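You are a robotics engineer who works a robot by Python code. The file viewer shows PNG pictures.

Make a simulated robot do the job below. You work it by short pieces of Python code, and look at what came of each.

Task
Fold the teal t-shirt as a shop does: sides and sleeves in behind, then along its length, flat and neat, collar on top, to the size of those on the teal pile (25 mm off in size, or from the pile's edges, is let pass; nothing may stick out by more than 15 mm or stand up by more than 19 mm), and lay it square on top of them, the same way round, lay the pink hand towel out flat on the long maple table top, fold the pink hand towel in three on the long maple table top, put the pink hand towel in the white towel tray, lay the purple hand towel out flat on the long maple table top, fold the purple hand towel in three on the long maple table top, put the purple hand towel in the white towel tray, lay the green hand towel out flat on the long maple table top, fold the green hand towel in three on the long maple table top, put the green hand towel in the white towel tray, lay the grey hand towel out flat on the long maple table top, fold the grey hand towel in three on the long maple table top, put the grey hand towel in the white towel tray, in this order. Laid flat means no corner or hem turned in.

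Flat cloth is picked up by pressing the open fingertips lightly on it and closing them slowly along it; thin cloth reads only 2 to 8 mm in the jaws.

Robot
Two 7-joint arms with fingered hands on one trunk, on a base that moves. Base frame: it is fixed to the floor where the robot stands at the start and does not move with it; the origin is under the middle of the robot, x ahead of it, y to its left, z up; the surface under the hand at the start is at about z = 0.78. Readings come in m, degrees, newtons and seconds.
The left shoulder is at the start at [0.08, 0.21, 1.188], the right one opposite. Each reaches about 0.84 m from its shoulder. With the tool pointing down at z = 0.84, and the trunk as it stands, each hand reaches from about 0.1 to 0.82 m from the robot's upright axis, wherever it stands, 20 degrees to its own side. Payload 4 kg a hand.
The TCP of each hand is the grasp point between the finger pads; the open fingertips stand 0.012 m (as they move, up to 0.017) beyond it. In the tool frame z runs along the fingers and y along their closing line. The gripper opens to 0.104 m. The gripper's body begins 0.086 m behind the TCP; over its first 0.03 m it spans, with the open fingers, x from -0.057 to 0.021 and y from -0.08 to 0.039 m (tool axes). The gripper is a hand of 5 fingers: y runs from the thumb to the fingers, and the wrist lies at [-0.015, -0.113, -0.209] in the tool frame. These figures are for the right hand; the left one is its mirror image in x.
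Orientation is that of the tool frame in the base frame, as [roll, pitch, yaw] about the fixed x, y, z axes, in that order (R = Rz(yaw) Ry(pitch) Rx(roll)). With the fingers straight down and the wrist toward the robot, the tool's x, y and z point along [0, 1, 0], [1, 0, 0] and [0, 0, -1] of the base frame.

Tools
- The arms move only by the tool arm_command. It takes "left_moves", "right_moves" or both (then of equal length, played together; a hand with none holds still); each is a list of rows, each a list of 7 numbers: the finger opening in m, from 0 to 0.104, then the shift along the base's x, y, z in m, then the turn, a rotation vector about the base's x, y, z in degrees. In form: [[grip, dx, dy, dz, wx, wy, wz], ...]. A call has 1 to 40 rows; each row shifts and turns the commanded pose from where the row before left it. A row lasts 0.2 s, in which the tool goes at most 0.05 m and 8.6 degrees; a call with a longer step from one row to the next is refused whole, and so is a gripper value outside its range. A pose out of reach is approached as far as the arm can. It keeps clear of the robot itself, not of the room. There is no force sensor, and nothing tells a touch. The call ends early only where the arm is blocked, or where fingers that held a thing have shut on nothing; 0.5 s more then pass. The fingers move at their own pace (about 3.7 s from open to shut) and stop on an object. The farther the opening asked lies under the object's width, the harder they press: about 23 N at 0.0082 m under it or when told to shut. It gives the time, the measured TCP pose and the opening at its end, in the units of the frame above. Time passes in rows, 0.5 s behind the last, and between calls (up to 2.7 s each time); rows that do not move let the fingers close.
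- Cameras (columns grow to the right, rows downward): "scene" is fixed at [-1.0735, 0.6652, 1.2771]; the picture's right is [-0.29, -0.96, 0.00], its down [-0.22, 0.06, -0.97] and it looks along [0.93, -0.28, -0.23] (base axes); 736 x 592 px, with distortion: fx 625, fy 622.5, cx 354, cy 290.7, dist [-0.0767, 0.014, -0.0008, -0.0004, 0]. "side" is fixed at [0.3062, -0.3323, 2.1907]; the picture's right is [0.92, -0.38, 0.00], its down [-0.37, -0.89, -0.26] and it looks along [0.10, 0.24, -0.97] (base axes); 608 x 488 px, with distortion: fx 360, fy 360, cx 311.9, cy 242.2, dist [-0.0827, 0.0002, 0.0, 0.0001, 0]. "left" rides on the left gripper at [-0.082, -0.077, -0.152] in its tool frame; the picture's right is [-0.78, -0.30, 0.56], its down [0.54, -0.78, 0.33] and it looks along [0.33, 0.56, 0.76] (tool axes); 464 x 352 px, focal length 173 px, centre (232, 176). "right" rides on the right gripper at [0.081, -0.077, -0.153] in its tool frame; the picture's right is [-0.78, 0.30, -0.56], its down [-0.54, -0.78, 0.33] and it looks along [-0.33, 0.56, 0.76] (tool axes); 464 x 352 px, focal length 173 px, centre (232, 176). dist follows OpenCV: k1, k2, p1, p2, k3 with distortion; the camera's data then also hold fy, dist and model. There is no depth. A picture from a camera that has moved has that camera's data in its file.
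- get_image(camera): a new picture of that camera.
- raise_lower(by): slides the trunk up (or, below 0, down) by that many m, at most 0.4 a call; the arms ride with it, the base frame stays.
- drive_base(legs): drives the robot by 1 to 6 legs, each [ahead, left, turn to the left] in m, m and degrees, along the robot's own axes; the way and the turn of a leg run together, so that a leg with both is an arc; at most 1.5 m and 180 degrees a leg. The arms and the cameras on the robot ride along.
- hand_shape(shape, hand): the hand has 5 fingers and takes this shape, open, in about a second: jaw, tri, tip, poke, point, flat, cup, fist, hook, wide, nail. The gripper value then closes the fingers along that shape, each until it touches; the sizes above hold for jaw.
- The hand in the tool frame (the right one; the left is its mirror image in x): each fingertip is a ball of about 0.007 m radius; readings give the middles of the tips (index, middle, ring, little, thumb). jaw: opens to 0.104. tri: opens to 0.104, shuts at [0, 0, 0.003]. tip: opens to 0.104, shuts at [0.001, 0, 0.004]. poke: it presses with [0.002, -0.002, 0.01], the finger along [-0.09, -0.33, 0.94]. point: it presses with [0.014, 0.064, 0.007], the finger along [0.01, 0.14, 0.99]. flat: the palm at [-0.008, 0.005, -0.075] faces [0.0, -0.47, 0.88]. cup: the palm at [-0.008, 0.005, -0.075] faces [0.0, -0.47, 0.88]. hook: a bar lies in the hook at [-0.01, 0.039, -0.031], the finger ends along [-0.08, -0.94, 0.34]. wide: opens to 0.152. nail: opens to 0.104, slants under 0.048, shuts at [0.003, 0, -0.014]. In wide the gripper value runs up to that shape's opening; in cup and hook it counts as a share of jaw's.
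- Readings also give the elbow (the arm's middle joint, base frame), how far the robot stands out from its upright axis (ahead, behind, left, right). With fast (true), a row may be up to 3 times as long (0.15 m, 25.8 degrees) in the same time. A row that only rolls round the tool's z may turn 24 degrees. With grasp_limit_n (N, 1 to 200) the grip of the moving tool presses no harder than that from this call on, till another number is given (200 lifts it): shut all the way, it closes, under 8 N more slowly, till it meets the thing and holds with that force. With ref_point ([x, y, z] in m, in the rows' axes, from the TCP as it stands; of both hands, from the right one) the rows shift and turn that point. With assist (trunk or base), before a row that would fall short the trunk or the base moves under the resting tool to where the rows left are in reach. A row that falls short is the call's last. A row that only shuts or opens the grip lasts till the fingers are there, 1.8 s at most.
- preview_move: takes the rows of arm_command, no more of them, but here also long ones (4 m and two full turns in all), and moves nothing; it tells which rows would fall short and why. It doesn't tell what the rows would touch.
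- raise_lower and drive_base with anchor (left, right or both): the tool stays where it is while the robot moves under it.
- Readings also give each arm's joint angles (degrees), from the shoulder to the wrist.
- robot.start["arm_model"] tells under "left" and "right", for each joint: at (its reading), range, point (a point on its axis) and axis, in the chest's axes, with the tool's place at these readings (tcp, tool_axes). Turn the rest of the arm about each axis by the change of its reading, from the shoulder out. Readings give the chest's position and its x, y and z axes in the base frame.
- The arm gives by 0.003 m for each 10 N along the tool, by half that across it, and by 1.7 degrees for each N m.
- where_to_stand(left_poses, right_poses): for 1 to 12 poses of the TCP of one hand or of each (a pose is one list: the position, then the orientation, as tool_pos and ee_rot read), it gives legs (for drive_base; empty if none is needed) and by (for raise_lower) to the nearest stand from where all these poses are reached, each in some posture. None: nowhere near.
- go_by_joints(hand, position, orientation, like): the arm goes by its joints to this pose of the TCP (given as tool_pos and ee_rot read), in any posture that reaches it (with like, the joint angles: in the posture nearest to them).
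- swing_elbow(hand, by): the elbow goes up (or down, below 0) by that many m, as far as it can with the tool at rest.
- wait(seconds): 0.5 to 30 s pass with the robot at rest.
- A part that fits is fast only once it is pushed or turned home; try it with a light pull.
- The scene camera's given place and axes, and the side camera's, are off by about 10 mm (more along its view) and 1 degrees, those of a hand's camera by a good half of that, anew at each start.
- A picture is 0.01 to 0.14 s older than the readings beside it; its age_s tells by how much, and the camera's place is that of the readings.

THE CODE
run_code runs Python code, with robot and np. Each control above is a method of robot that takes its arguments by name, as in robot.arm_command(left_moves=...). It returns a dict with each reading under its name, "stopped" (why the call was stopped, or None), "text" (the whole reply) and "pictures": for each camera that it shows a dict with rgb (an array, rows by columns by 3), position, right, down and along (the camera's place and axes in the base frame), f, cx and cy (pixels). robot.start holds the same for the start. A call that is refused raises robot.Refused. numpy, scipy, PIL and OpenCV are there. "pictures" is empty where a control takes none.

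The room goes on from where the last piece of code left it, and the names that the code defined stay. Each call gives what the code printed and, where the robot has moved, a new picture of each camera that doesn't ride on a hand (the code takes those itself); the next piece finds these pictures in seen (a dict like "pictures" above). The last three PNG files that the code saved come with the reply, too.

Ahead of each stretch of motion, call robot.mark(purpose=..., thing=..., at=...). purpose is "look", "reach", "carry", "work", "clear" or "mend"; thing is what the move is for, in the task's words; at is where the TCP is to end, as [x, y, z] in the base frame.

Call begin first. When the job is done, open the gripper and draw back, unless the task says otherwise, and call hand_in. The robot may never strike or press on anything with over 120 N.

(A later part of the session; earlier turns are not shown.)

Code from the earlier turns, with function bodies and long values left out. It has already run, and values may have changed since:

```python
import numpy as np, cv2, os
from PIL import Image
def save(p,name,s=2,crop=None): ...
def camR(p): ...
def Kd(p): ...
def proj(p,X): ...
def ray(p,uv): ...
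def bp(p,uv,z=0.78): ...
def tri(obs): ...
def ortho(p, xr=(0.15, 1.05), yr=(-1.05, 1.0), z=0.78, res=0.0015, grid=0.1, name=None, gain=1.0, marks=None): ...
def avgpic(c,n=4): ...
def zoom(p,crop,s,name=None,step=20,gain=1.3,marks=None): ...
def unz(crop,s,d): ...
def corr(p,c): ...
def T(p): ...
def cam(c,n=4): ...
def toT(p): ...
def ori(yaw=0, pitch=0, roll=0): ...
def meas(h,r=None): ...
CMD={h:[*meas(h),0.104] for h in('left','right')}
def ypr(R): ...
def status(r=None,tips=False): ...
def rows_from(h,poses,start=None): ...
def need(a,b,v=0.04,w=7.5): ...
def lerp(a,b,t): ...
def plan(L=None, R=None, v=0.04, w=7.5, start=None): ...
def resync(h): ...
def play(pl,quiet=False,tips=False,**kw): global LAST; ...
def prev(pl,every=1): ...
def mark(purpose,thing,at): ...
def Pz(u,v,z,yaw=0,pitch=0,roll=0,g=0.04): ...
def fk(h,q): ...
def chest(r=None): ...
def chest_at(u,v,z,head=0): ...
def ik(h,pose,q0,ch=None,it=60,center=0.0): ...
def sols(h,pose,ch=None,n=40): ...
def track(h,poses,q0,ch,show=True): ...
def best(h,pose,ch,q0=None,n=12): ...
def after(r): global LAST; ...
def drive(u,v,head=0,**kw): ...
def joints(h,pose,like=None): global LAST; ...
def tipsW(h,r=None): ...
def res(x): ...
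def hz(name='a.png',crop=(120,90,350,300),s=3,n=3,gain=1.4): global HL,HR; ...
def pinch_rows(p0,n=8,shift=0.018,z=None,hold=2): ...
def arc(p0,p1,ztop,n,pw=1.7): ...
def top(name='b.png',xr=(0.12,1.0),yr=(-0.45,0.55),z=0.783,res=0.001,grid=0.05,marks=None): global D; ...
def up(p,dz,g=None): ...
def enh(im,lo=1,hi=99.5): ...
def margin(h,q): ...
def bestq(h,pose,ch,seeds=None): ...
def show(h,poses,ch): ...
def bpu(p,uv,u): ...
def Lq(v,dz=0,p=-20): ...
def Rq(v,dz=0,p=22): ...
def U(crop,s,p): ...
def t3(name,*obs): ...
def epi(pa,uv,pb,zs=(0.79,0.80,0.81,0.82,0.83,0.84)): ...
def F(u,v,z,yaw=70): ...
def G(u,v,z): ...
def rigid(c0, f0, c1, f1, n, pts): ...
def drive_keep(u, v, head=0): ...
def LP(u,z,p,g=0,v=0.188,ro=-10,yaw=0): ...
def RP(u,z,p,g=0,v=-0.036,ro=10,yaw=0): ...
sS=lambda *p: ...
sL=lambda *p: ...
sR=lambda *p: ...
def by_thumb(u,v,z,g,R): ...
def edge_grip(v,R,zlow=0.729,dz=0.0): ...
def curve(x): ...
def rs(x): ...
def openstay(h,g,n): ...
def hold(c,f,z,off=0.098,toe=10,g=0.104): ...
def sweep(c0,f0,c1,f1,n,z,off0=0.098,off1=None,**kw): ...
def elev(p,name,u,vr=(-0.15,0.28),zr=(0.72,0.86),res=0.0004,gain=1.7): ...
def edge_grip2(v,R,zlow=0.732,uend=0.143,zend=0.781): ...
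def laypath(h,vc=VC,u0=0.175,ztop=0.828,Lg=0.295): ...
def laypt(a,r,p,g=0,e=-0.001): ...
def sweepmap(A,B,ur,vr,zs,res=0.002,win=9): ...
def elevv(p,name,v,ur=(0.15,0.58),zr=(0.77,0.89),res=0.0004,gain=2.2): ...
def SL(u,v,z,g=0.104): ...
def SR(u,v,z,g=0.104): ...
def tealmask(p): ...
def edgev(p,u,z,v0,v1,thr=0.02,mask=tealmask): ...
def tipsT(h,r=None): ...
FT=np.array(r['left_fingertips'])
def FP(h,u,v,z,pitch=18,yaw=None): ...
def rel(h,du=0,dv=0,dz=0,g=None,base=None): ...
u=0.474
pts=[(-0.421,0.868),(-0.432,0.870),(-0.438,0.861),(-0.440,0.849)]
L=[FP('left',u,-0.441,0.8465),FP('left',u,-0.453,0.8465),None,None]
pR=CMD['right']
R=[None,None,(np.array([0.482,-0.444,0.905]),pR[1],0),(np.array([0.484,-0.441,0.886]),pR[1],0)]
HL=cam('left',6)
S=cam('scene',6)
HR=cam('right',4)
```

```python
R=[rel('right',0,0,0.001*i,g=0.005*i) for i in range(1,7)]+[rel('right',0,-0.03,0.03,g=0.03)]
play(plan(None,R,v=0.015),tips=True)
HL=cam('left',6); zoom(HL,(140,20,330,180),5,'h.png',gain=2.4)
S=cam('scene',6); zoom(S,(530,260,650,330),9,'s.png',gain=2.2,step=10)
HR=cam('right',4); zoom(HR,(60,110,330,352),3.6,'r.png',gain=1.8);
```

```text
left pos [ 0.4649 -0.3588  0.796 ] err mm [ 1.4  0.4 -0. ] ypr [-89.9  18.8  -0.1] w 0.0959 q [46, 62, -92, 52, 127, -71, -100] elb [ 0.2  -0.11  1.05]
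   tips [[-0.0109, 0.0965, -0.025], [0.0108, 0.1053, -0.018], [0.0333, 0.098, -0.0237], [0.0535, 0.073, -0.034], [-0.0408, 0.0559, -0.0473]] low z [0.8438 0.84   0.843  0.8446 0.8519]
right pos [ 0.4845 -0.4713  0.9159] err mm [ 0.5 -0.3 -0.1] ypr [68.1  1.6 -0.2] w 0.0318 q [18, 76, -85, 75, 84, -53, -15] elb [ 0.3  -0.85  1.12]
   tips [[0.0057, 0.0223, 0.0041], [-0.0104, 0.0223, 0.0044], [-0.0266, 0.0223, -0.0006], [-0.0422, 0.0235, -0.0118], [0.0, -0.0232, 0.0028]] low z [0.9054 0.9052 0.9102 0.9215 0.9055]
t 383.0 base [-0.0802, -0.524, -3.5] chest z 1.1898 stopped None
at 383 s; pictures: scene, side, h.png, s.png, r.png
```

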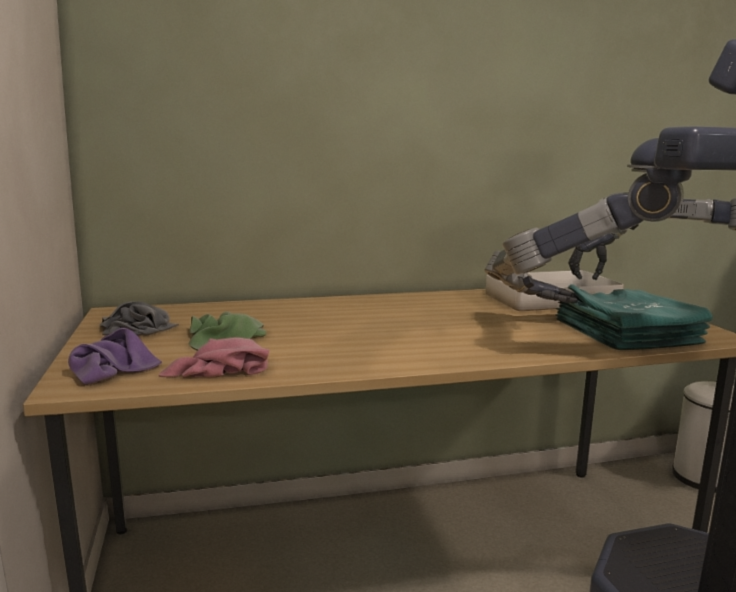

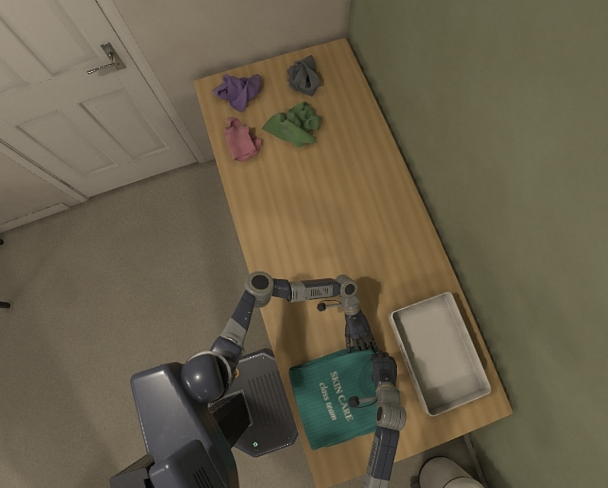

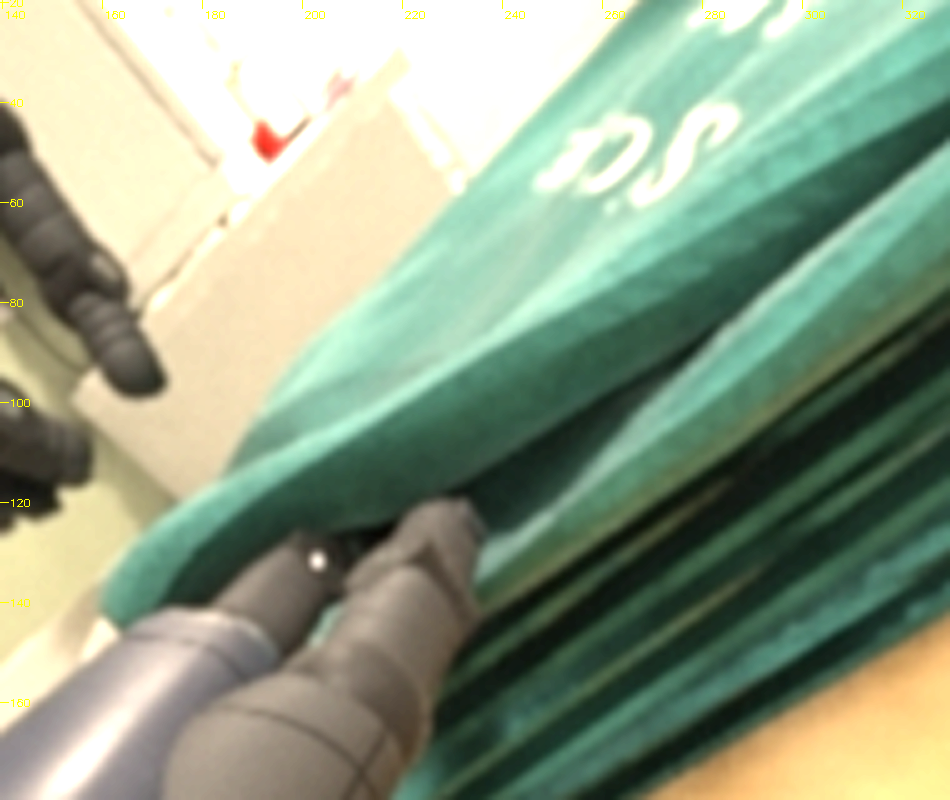

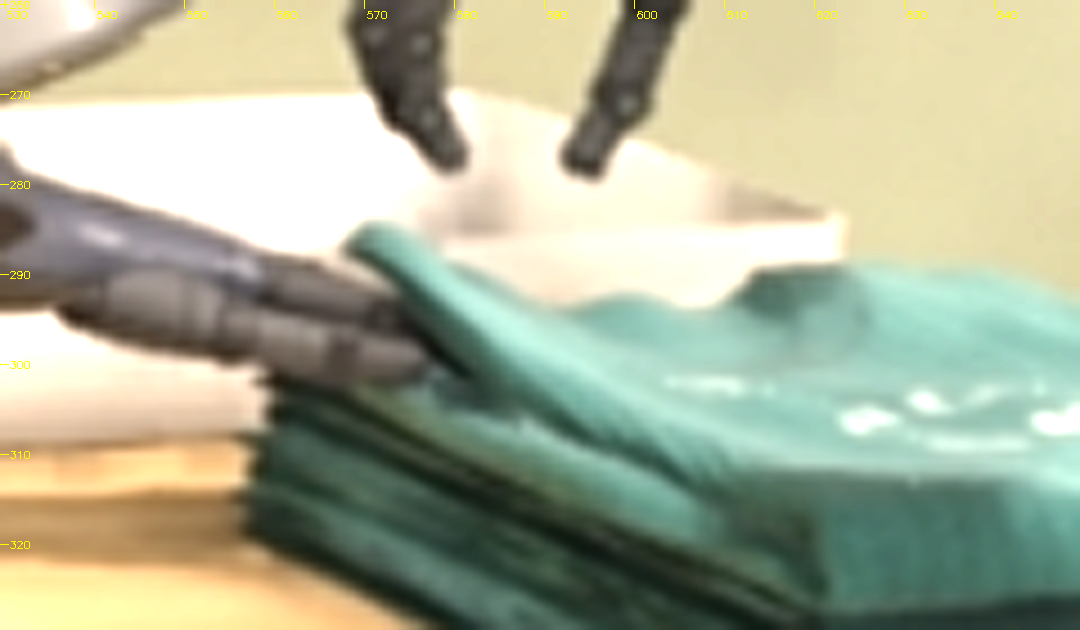

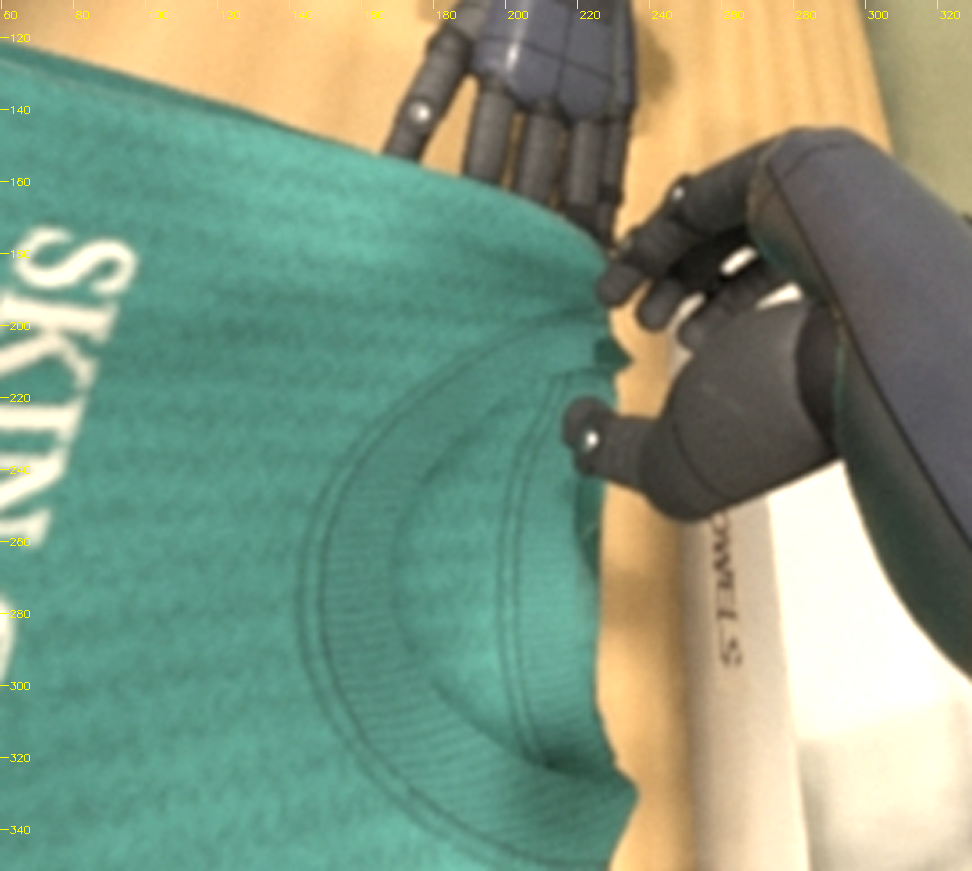

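```python
def byfinger(u,v,z,yaw,pitch,g):
    Rm=ori(yaw,pitch,0); return (np.array([u,v,z])-Rm@np.array([-0.003,g/2+0.007,0.004]),Rm,g)
R=[byfinger(0.492,-0.480,0.885,80,-16,0.03),byfinger(0.492,-0.480,0.853,80,-16,0.03)]
play(plan(None,R,v=[0.015,0.005]),tips=True)
S=cam('scene',6); zoom(S,(530,260,650,330),9,'s0.png',gain=2.2,step=10)
R=[byfinger(0.492,-0.480,0.853,80,1.5,0.03)]
play(plan(None,R,v=0.005,w=3.5),tips=True)
S=cam('scene',6); zoom(S,(530,260,650,330),9,'s.png',gain=2.2,step=10)
HR=cam('right',4); zoom(HR,(60,110,330,352),3.6,'r.png',gain=1.8);
```

```text
left pos [ 0.465  -0.3589  0.7958] err mm [ 1.5  0.3 -0.2] ypr [-89.9  18.8  -0.1] w 0.0959 q [46, 62, -92, 52, 127, -71, -100] elb [ 0.2  -0.11  1.05]
   tips [[-0.0109, 0.0965, -0.025], [0.0115, 0.1065, -0.02], [0.0333, 0.098, -0.0237], [0.0541, 0.0746, -0.0339], [-0.0408, 0.0559, -0.0473]] low z [0.8436 0.842  0.8428 0.8448 0.8517]
right pos [ 0.4859 -0.4988  0.8626] err mm [ 0.3  0.4 -0.3] ypr [ 80.1 -16.2  -0.2] w 0.0318 q [8, 77, -89, 58, 89, -66, -31] elb [ 0.32 -0.8   1.12]
   tips [[0.0059, 0.0211, 0.0039], [-0.0104, 0.0223, 0.0044], [-0.0266, 0.0223, -0.0006], [-0.0422, 0.0235, -0.0118], [0.0, -0.0232, 0.0028]] low z [0.8459 0.8452 0.85   0.8605 0.8594]
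t 385.5 base [-0.0802, -0.524, -3.5] chest z 1.1897 stopped None
left pos [ 0.4648 -0.359   0.7961] err mm [1.3 0.2 0.1] ypr [-89.9  18.9  -0.1] w 0.0959 q [46, 62, -92, 52, 128, -71, -100] elb [ 0.2  -0.11  1.05]
   tips [[-0.0109, 0.0965, -0.025], [0.0114, 0.1065, -0.019], [0.0333, 0.098, -0.0237], [0.0541, 0.0746, -0.0339], [-0.0408, 0.0559, -0.0473]] low z [0.844  0.8416 0.8432 0.8452 0.852 ]
right pos [ 0.4859 -0.5011  0.856 ] err mm [ 0.7  0.1 -0.4] ypr [80.   1.4 -0.1] w 0.0318 q [20, 68, -85, 67, 93, -55, -42] elb [ 0.29 -0.85  1.08]
   tips [[0.0059, 0.0211, 0.0039], [-0.0104, 0.0223, 0.0044], [-0.0266, 0.0223, -0.0006], [-0.0422, 0.0235, -0.0118], [0.0, -0.0232, 0.0028]] low z [0.8456 0.8452 0.8502 0.8614 0.8456]
t 387.0 base [-0.0802, -0.524, -3.5] chest z 1.1889 stopped None
at 387 s; pictures: scene, side, s0.png, s.png, r.png
```

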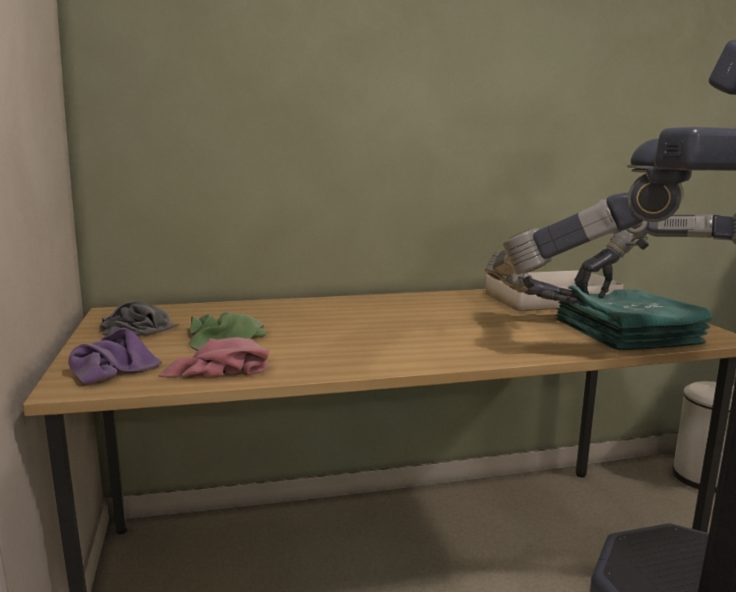

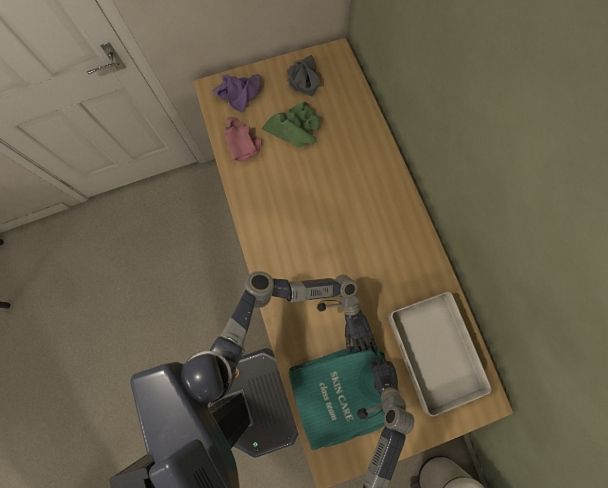

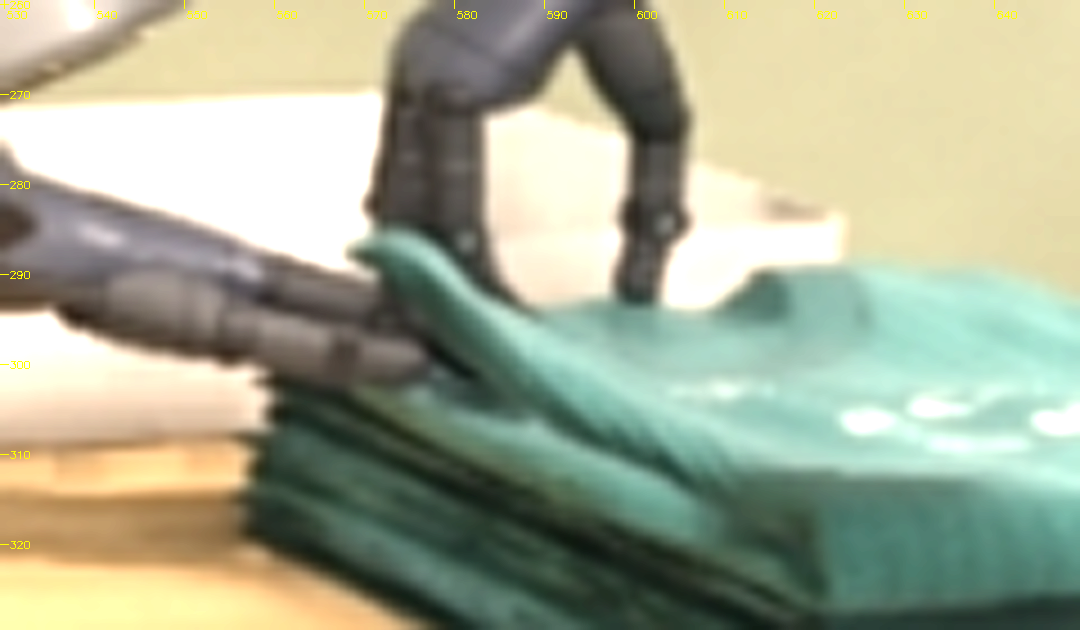

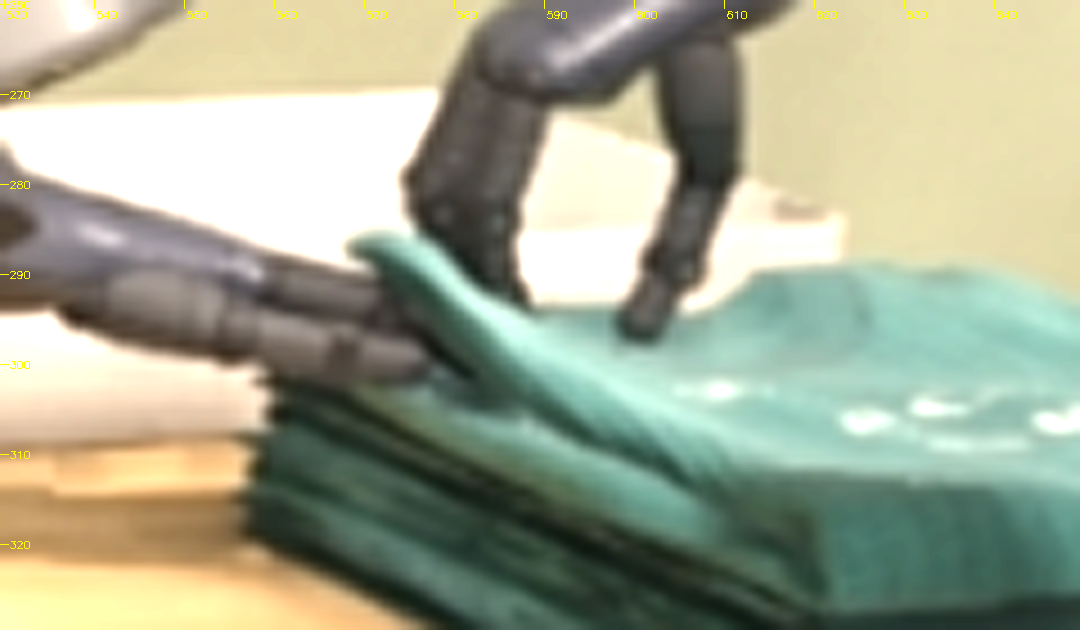

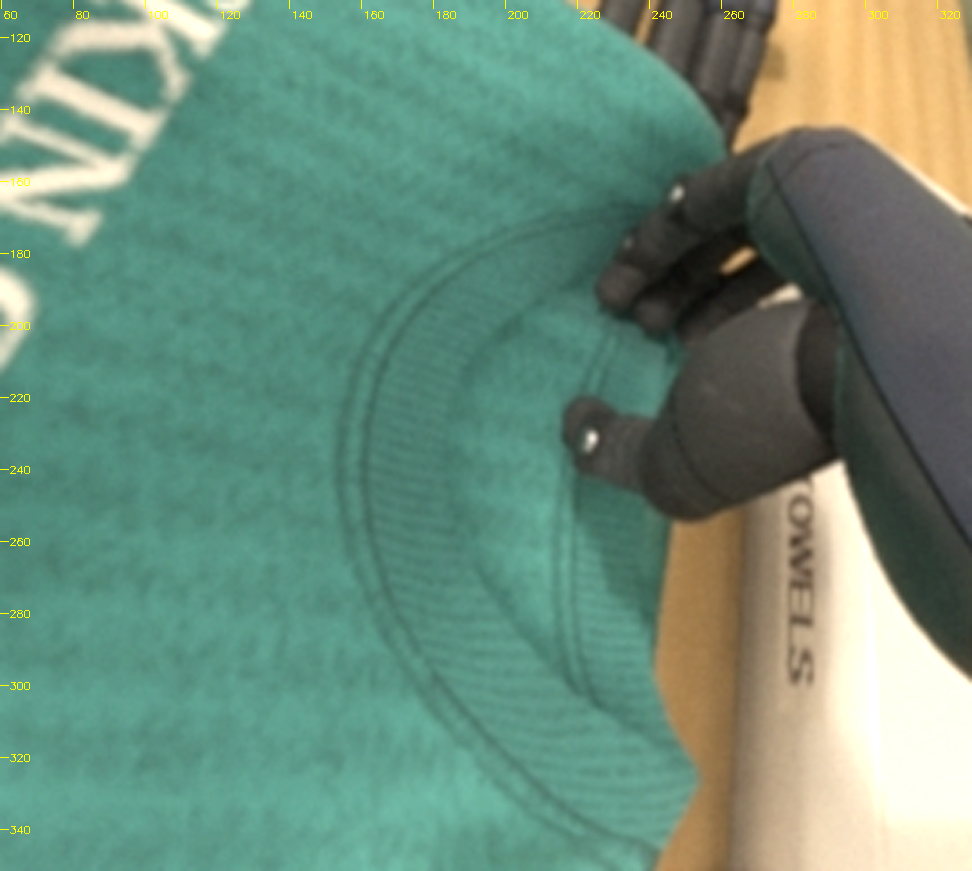

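```python
R=[rel('right',0,0,-0.002),None,None,None]
L=[None,FP('left',u,-0.452,0.856),FP('left',u,-0.40,0.862),FP('left',u-0.02,-0.34,0.875)]
play(plan(L,R,v=[0.003,0.005,0.006,0.02]),tips=True)
play(plan(None,[rel('right',0,0,0.012),Pz(0.42,-0.72,0.93,25,1.5,0,0.05)],v=[0.006,0.035]))
HL=cam('left',6); zoom(HL,(140,20,330,180),5,'h.png',gain=2.2)
S=cam('scene',6); zoom(S,(540,250,736,360),6,'s.png',gain=1.9,step=10)
top('t.png',(0.14,0.64),(-0.76,-0.3),0.848,0.0006)
```

```text
left pos [ 0.4447 -0.246   0.8239] err mm [ 1.2  0.2 -0.6] ypr [-90.   18.4  -0.2] w 0.0959 q [56, 66, -92, 48, 128, -85, -107] elb [ 0.17 -0.08  1.07]
   tips [[-0.0109, 0.0965, -0.025], [0.0114, 0.1065, -0.019], [0.0333, 0.098, -0.0237], [0.0548, 0.0726, -0.0337], [-0.0408, 0.0559, -0.0473]] low z [0.8711 0.8685 0.8702 0.8716 0.8796]
right pos [ 0.4856 -0.5013  0.8546] err mm [ 0.4 -0.1  0.2] ypr [80.   1.3 -0.1] w 0.0301 q [20, 68, -85, 67, 92, -55, -42] elb [ 0.28 -0.85  1.08]
   tips [[0.0056, 0.0214, 0.0036], [-0.0104, 0.0223, 0.0044], [-0.0266, 0.0223, -0.0006], [-0.0422, 0.0235, -0.0118], [0.0004, -0.0232, 0.0032]] low z [0.8445 0.8437 0.8488 0.86   0.8439]
t 391.5 base [-0.0802, -0.524, -3.5] chest z 1.1897 stopped None
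left pos [ 0.445  -0.2466  0.8239] err mm [ 1.5 -0.4 -0.6] ypr [-90.   18.4  -0.2] w 0.0959 q [56, 66, -92, 47, 129, -85, -107] elb [ 0.17 -0.08  1.07]
right pos [ 0.4201 -0.7204  0.929 ] err mm [ 0.1 -0.4 -1. ] ypr [25.   1.6 -0.2] w 0.0486 q [67, 74, -92, 114, 59, -59, 25] elb [ 0.12 -1.01  1.1 ]
t 394.1 base [-0.0803, -0.524, -3.5] chest z 1.1897 stopped None
at 394 s; pictures: scene, side, h.png, s.png, t.png
```

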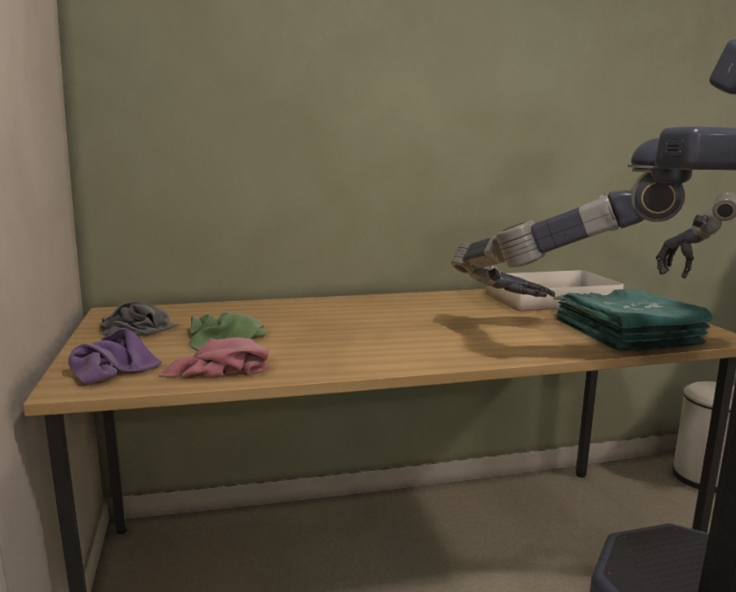

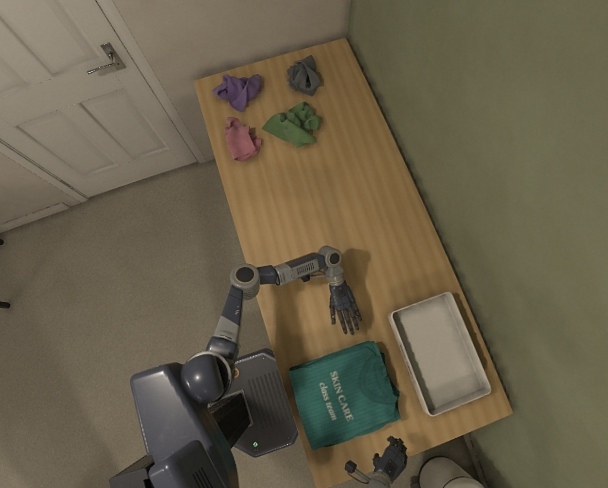

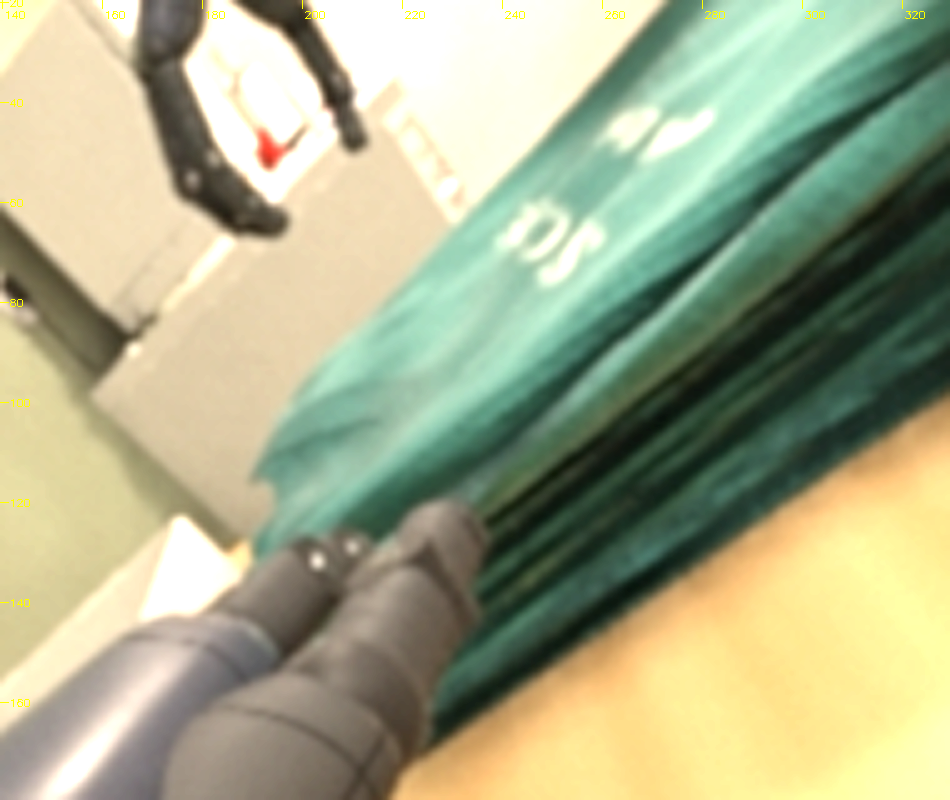

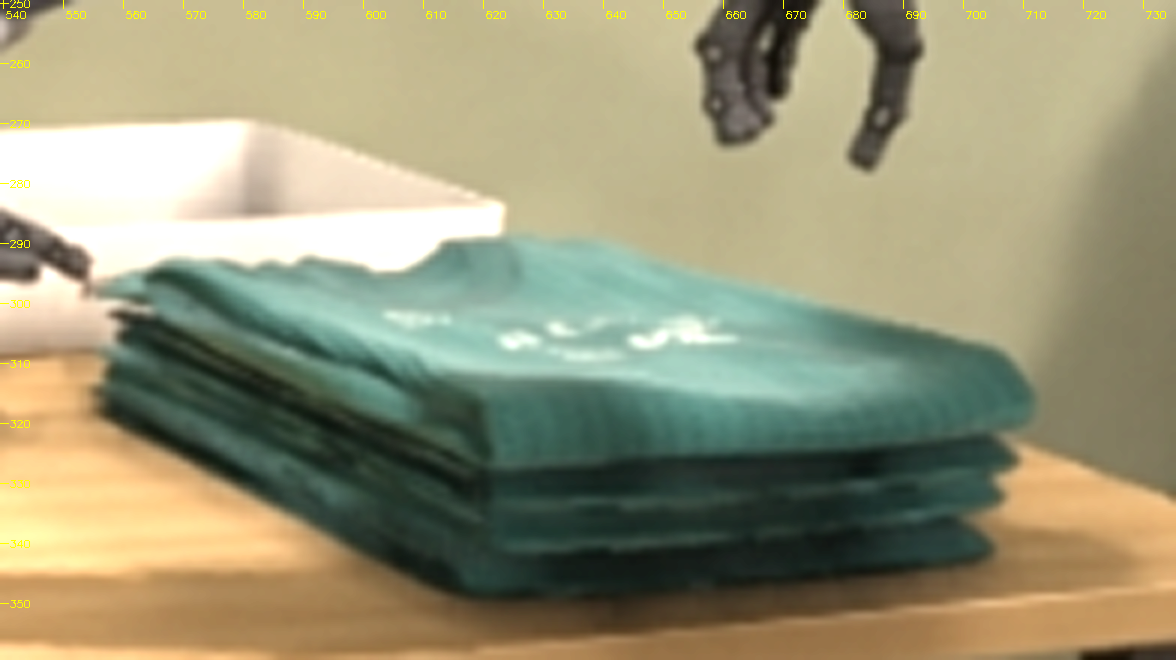

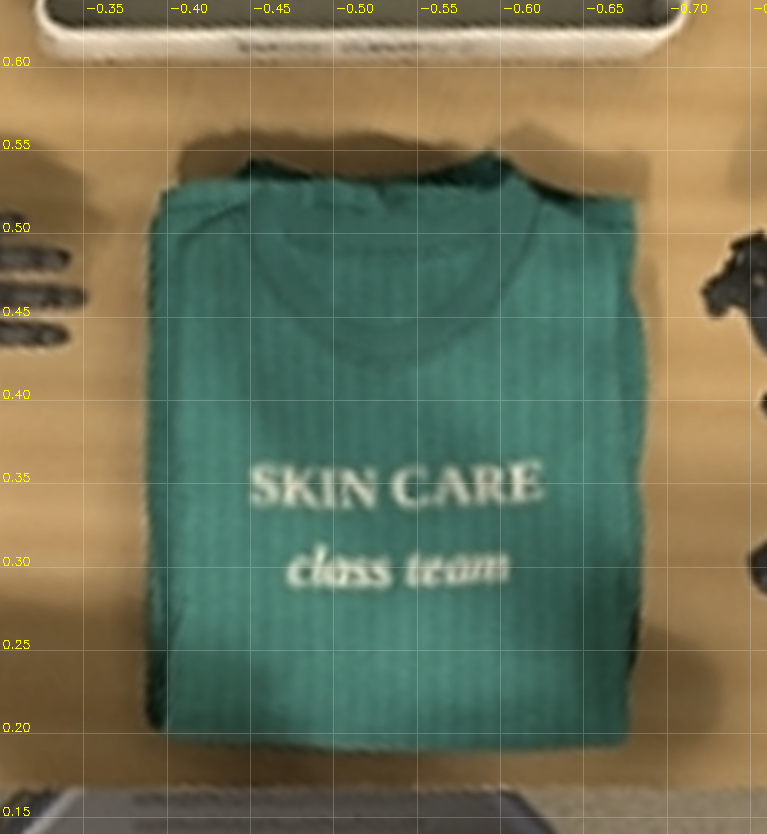

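```python
r=robot.hand_shape(shape='flat',hand='right'); after(r); CMD['right'][2]=0.104; CMD['left'][2]=0.104
print(r['right_fingertips'])
R=[FP('right',0.42,-0.705,0.90),FP('right',0.408,-0.684,0.866),FP('right',0.408,-0.680,0.8495)]
pl=plan(None,R,v=[0.03,0.015,0.005],w=8.4)
r=prev(pl)
if 'every row' in r['text']:
    mark('mend','teal t-shirt',FP('right',0.408,-0.645,0.8495)[0])
    play(pl,tips=True); print(np.round(tipsT('right'),4))
    HR=cam('right',8)
    Image.fromarray(np.vstack([elevv(HR,None,-0.675,ur=(0.17,0.52),res=0.0003,gain=2.4)])).save('a.png')
    top('t.png',(0.14,0.64),(-0.76,-0.3),0.848,0.0006)
```

```text
left pos [ 0.4448 -0.2466  0.8241] err mm [0. 0. 0.] ypr [-90.   18.4  -0.2] w 0.0959 q [56, 66, -92, 47, 129, -85, -107] elb [ 0.17 -0.08  1.07]
right pos [ 0.42   -0.7202  0.9291] err mm [0. 0. 0.] ypr [25.2  1.5 -0.3] w 0.0959 q [67, 74, -92, 114, 59, -59, 25] elb [ 0.12 -1.01  1.1 ]
t 395.0 base [-0.0802, -0.524, -3.5] chest z 1.1897 stopped None
[[0.0104, 0.0919, -0.0193], [-0.0101, 0.1043, -0.0169], [-0.0327, 0.0936, -0.0202], [-0.0541, 0.0723, -0.031], [0.0442, 0.0533, -0.046]]
15 rows, every 1 : every row is in reach
right fingertips at the last pose, as now bent (base frame): [[0.342, -0.716, 0.846], [0.364, -0.705, 0.848], [0.385, -0.717, 0.849], [0.406, -0.742, 0.851], [0.307, -0.757, 0.86]]
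left pos [ 0.4448 -0.2467  0.8242] err mm [ 0.  -0.1  0.1] ypr [-90.   18.4  -0.2] w 0.0959 q [56, 66, -92, 47, 129, -85, -107] elb [ 0.17 -0.08  1.07]
   tips [[-0.0109, 0.0965, -0.025], [0.0114, 0.1065, -0.019], [0.0333, 0.098, -0.0237], [0.054, 0.0727, -0.0323], [-0.0408, 0.0559, -0.0473]] low z [0.8714 0.8688 0.8705 0.8706 0.8799]
right pos [ 0.3975 -0.7744  0.7999] err mm [-0.  -0.6  0.9] ypr [89.5 18.1  0.4] w 0.0 q [65, 56, -88, 64, 114, -81, -99] elb [ 0.12 -0.97  1.02]
   tips [[0.0121, 0.093, -0.0213], [-0.0107, 0.1055, -0.0194], [-0.0328, 0.0954, -0.0199], [-0.0544, 0.0754, -0.0355], [0.0399, 0.0553, -0.0468]] low z [0.8421 0.844  0.8412 0.8497 0.8548]
t 398.5 base [-0.0802, -0.524, -3.5] chest z 1.19 stopped None
[[ 0.3863 -0.6926  0.8491]
 [ 0.4092 -0.6803  0.851 ]
 [ 0.4312 -0.6902  0.8482]
 [ 0.4527 -0.7142  0.8567]
 [ 0.3583 -0.7362  0.8618]]
at 399 s; pictures: scene, side, a.png, t.png
```

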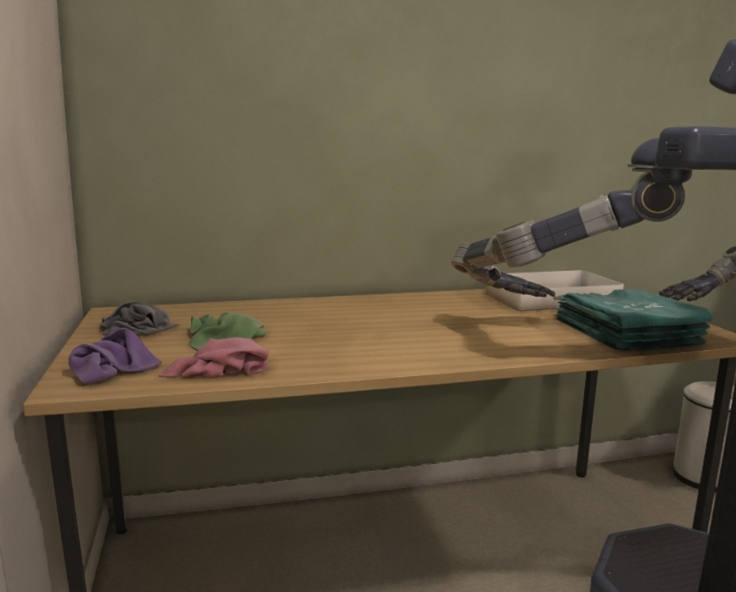

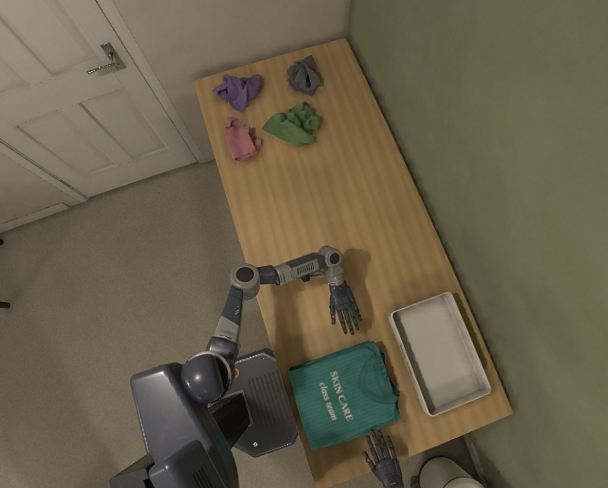

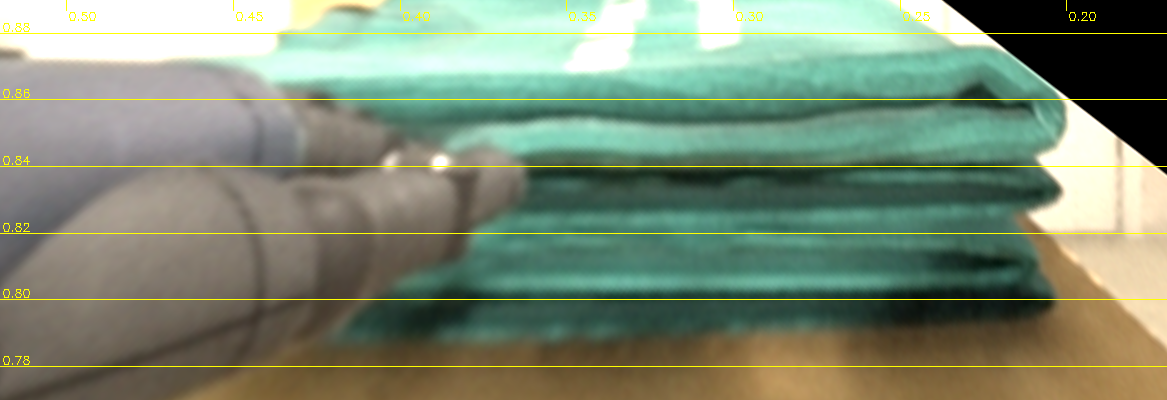

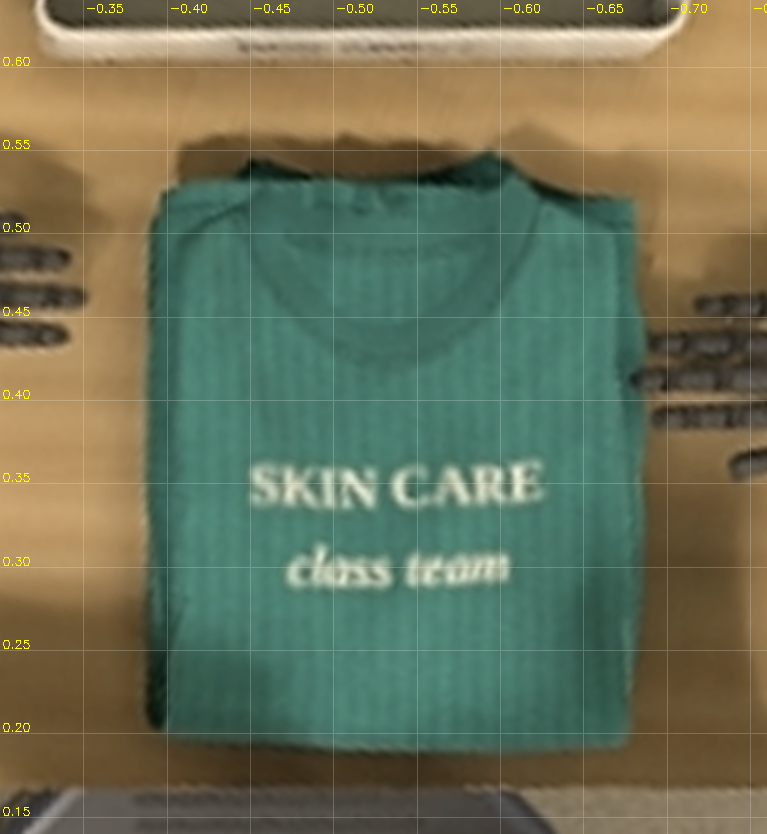

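```python
R=[rel('right',0,0.002,0),rel('right',0,0.034,0)]
play(plan(None,R,v=[0.002,0.004]),tips=True); print(np.round(tipsT('right'),4))
top('t0.png',(0.14,0.64),(-0.76,-0.3),0.848,0.0006)
R=[rel('right',0,0,0.0),rel('right',0,0,0.016),rel('right',0,-0.05,0.02),rel('right',0,-0.085,0.03)]
play(plan(None,R,v=[0.005,0.005,0.008,0.02]))
S=cam('scene',6); zoom(S,(540,250,736,360),6,'s.png',gain=1.9,step=10)
top('t.png',(0.14,0.64),(-0.76,-0.3),0.848,0.0006)
```

```text
left pos [ 0.4448 -0.2467  0.8241] err mm [ 0.  -0.1  0. ] ypr [-90.   18.4  -0.2] w 0.0959 q [56, 66, -92, 47, 129, -85, -107] elb [ 0.17 -0.08  1.07]
   tips [[-0.0109, 0.0965, -0.025], [0.0114, 0.1065, -0.019], [0.0333, 0.098, -0.0237], [0.0549, 0.0728, -0.0331], [-0.0408, 0.0559, -0.0473]] low z [0.8713 0.8687 0.8704 0.8713 0.8798]
right pos [ 0.3983 -0.7402  0.7999] err mm [ 0.8 -0.4  0.9] ypr [89.5 18.2  0.4] w 0.0 q [64, 55, -90, 68, 114, -77, -96] elb [ 0.12 -0.97  1.02]
   tips [[0.011, 0.0948, -0.0223], [-0.0107, 0.1055, -0.0194], [-0.0328, 0.0954, -0.0199], [-0.0544, 0.0754, -0.0355], [0.0399, 0.0553, -0.0468]] low z [0.8438 0.8442 0.8414 0.8498 0.8549]
t 400.8 base [-0.0803, -0.524, -3.5] chest z 1.1896 stopped None
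[[ 0.3882 -0.6571  0.8508]
 [ 0.41   -0.6461  0.8512]
 [ 0.432  -0.656   0.8484]
 [ 0.4535 -0.6801  0.8568]
 [ 0.3591 -0.702   0.8619]]
left pos [ 0.4448 -0.2468  0.8241] err mm [ 0.  -0.2  0. ] ypr [-90.   18.4  -0.2] w 0.0959 q [56, 66, -92, 47, 129, -85, -107] elb [ 0.17 -0.08  1.07]
right pos [ 0.3977 -0.8253  0.8303] err mm [ 0.2 -0.5  1.3] ypr [89.5 18.1  0.4] w 0.0 q [67, 60, -85, 60, 117, -88, -102] elb [ 0.11 -0.99  1.04]
t 404.2 base [-0.0802, -0.524, -3.5] chest z 1.1901 stopped None
at 404 s; pictures: scene, side, t0.png, s.png, t.png
```

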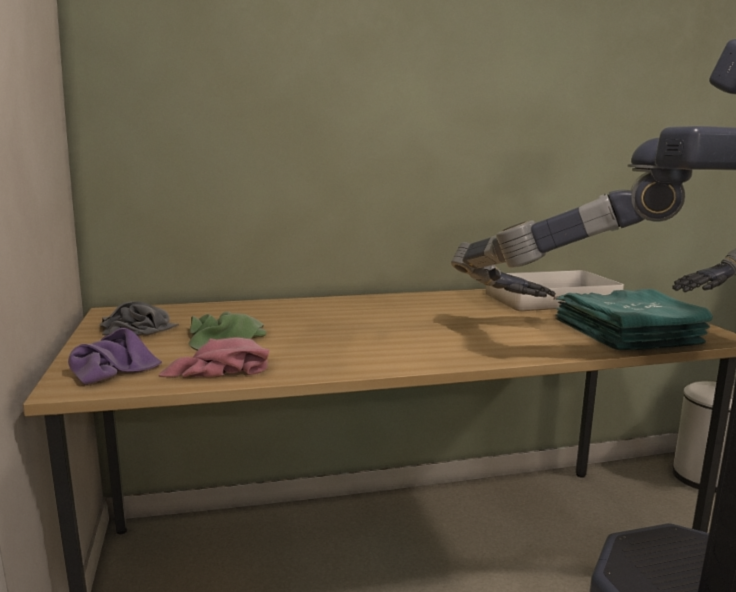

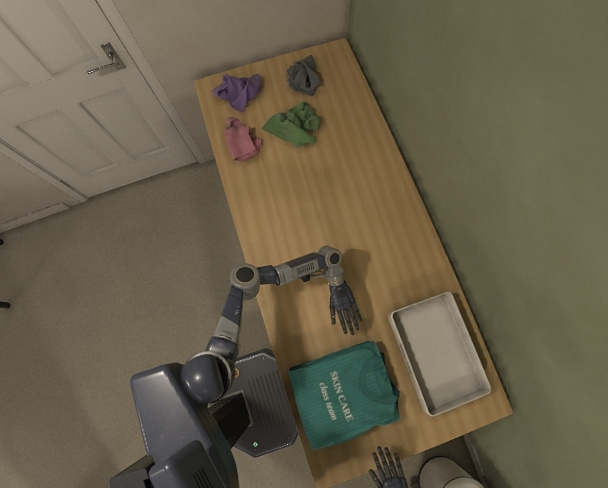

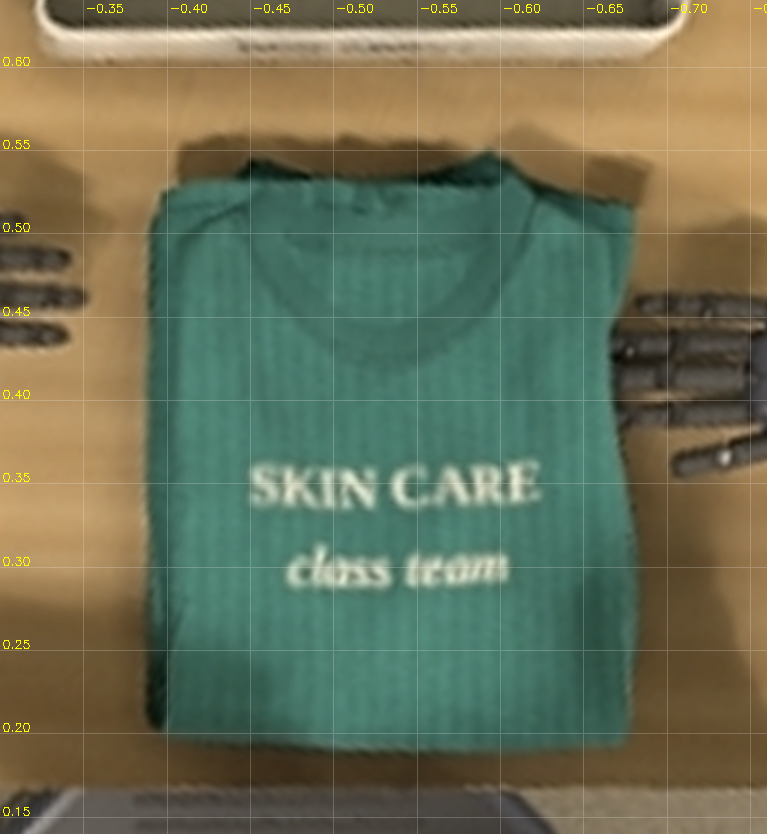

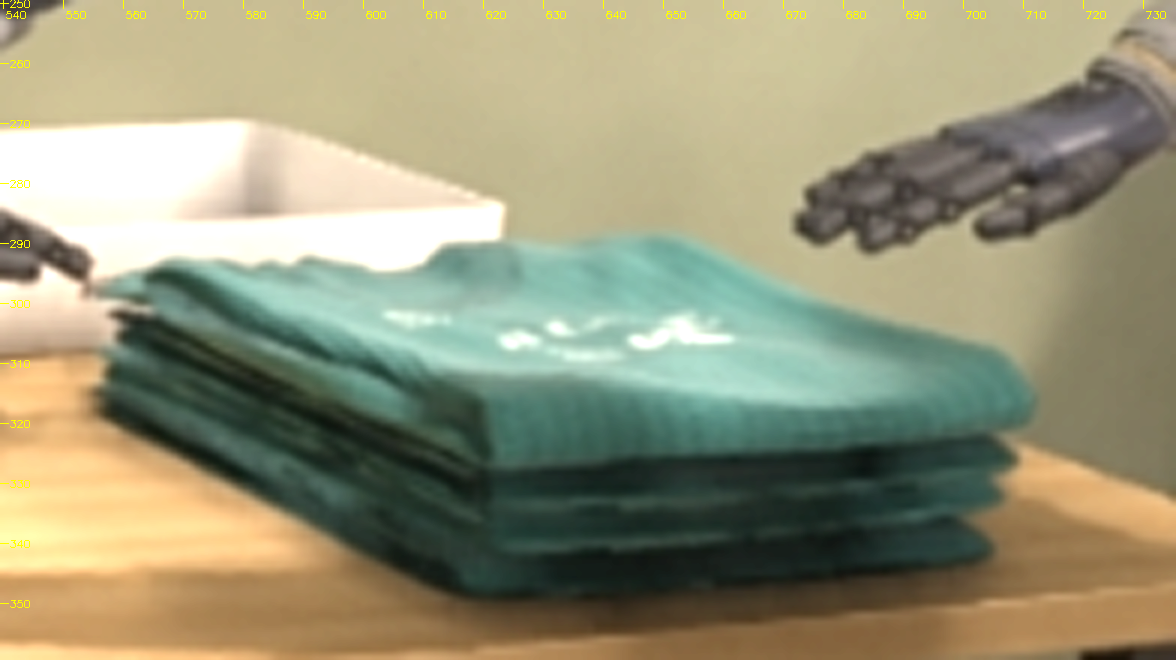

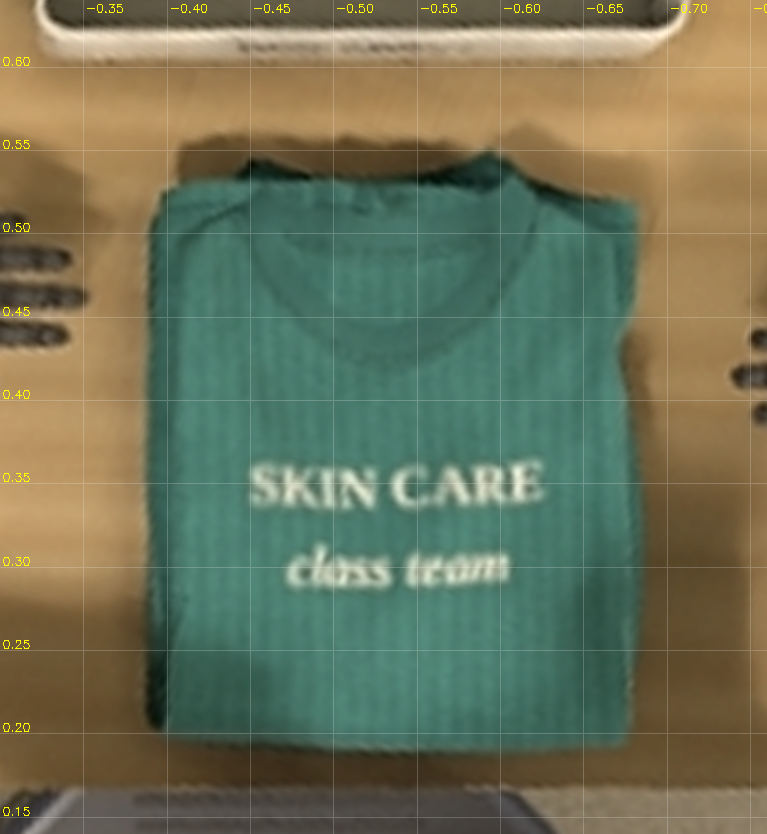

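```python
HL=cam('left',8);HR=cam('right',8); print(toT(HL)['position'],toT(HR)['position'])
Image.fromarray(np.vstack([elevv(HR,None,-0.665,ur=(0.17,0.56),zr=(0.80,0.91),res=0.0003,gain=1.8),elevv(HL,None,-0.65,ur=(0.17,0.56),zr=(0.80,0.91),res=0.0003,gain=1.8)])).save('a.png')
Image.fromarray(np.vstack([elevv(HL,None,-0.405,ur=(0.17,0.56),zr=(0.80,0.91),res=0.0003,gain=1.8),elevv(HR,None,-0.415,ur=(0.17,0.56),zr=(0.80,0.91),res=0.0003,gain=1.8)])).save('b.png')
```

```text
[ 0.37015571 -0.12970256  0.94541439] [ 0.31645476 -0.94773315  0.95554839]
at 404 s; pictures: a.png, b.png
```

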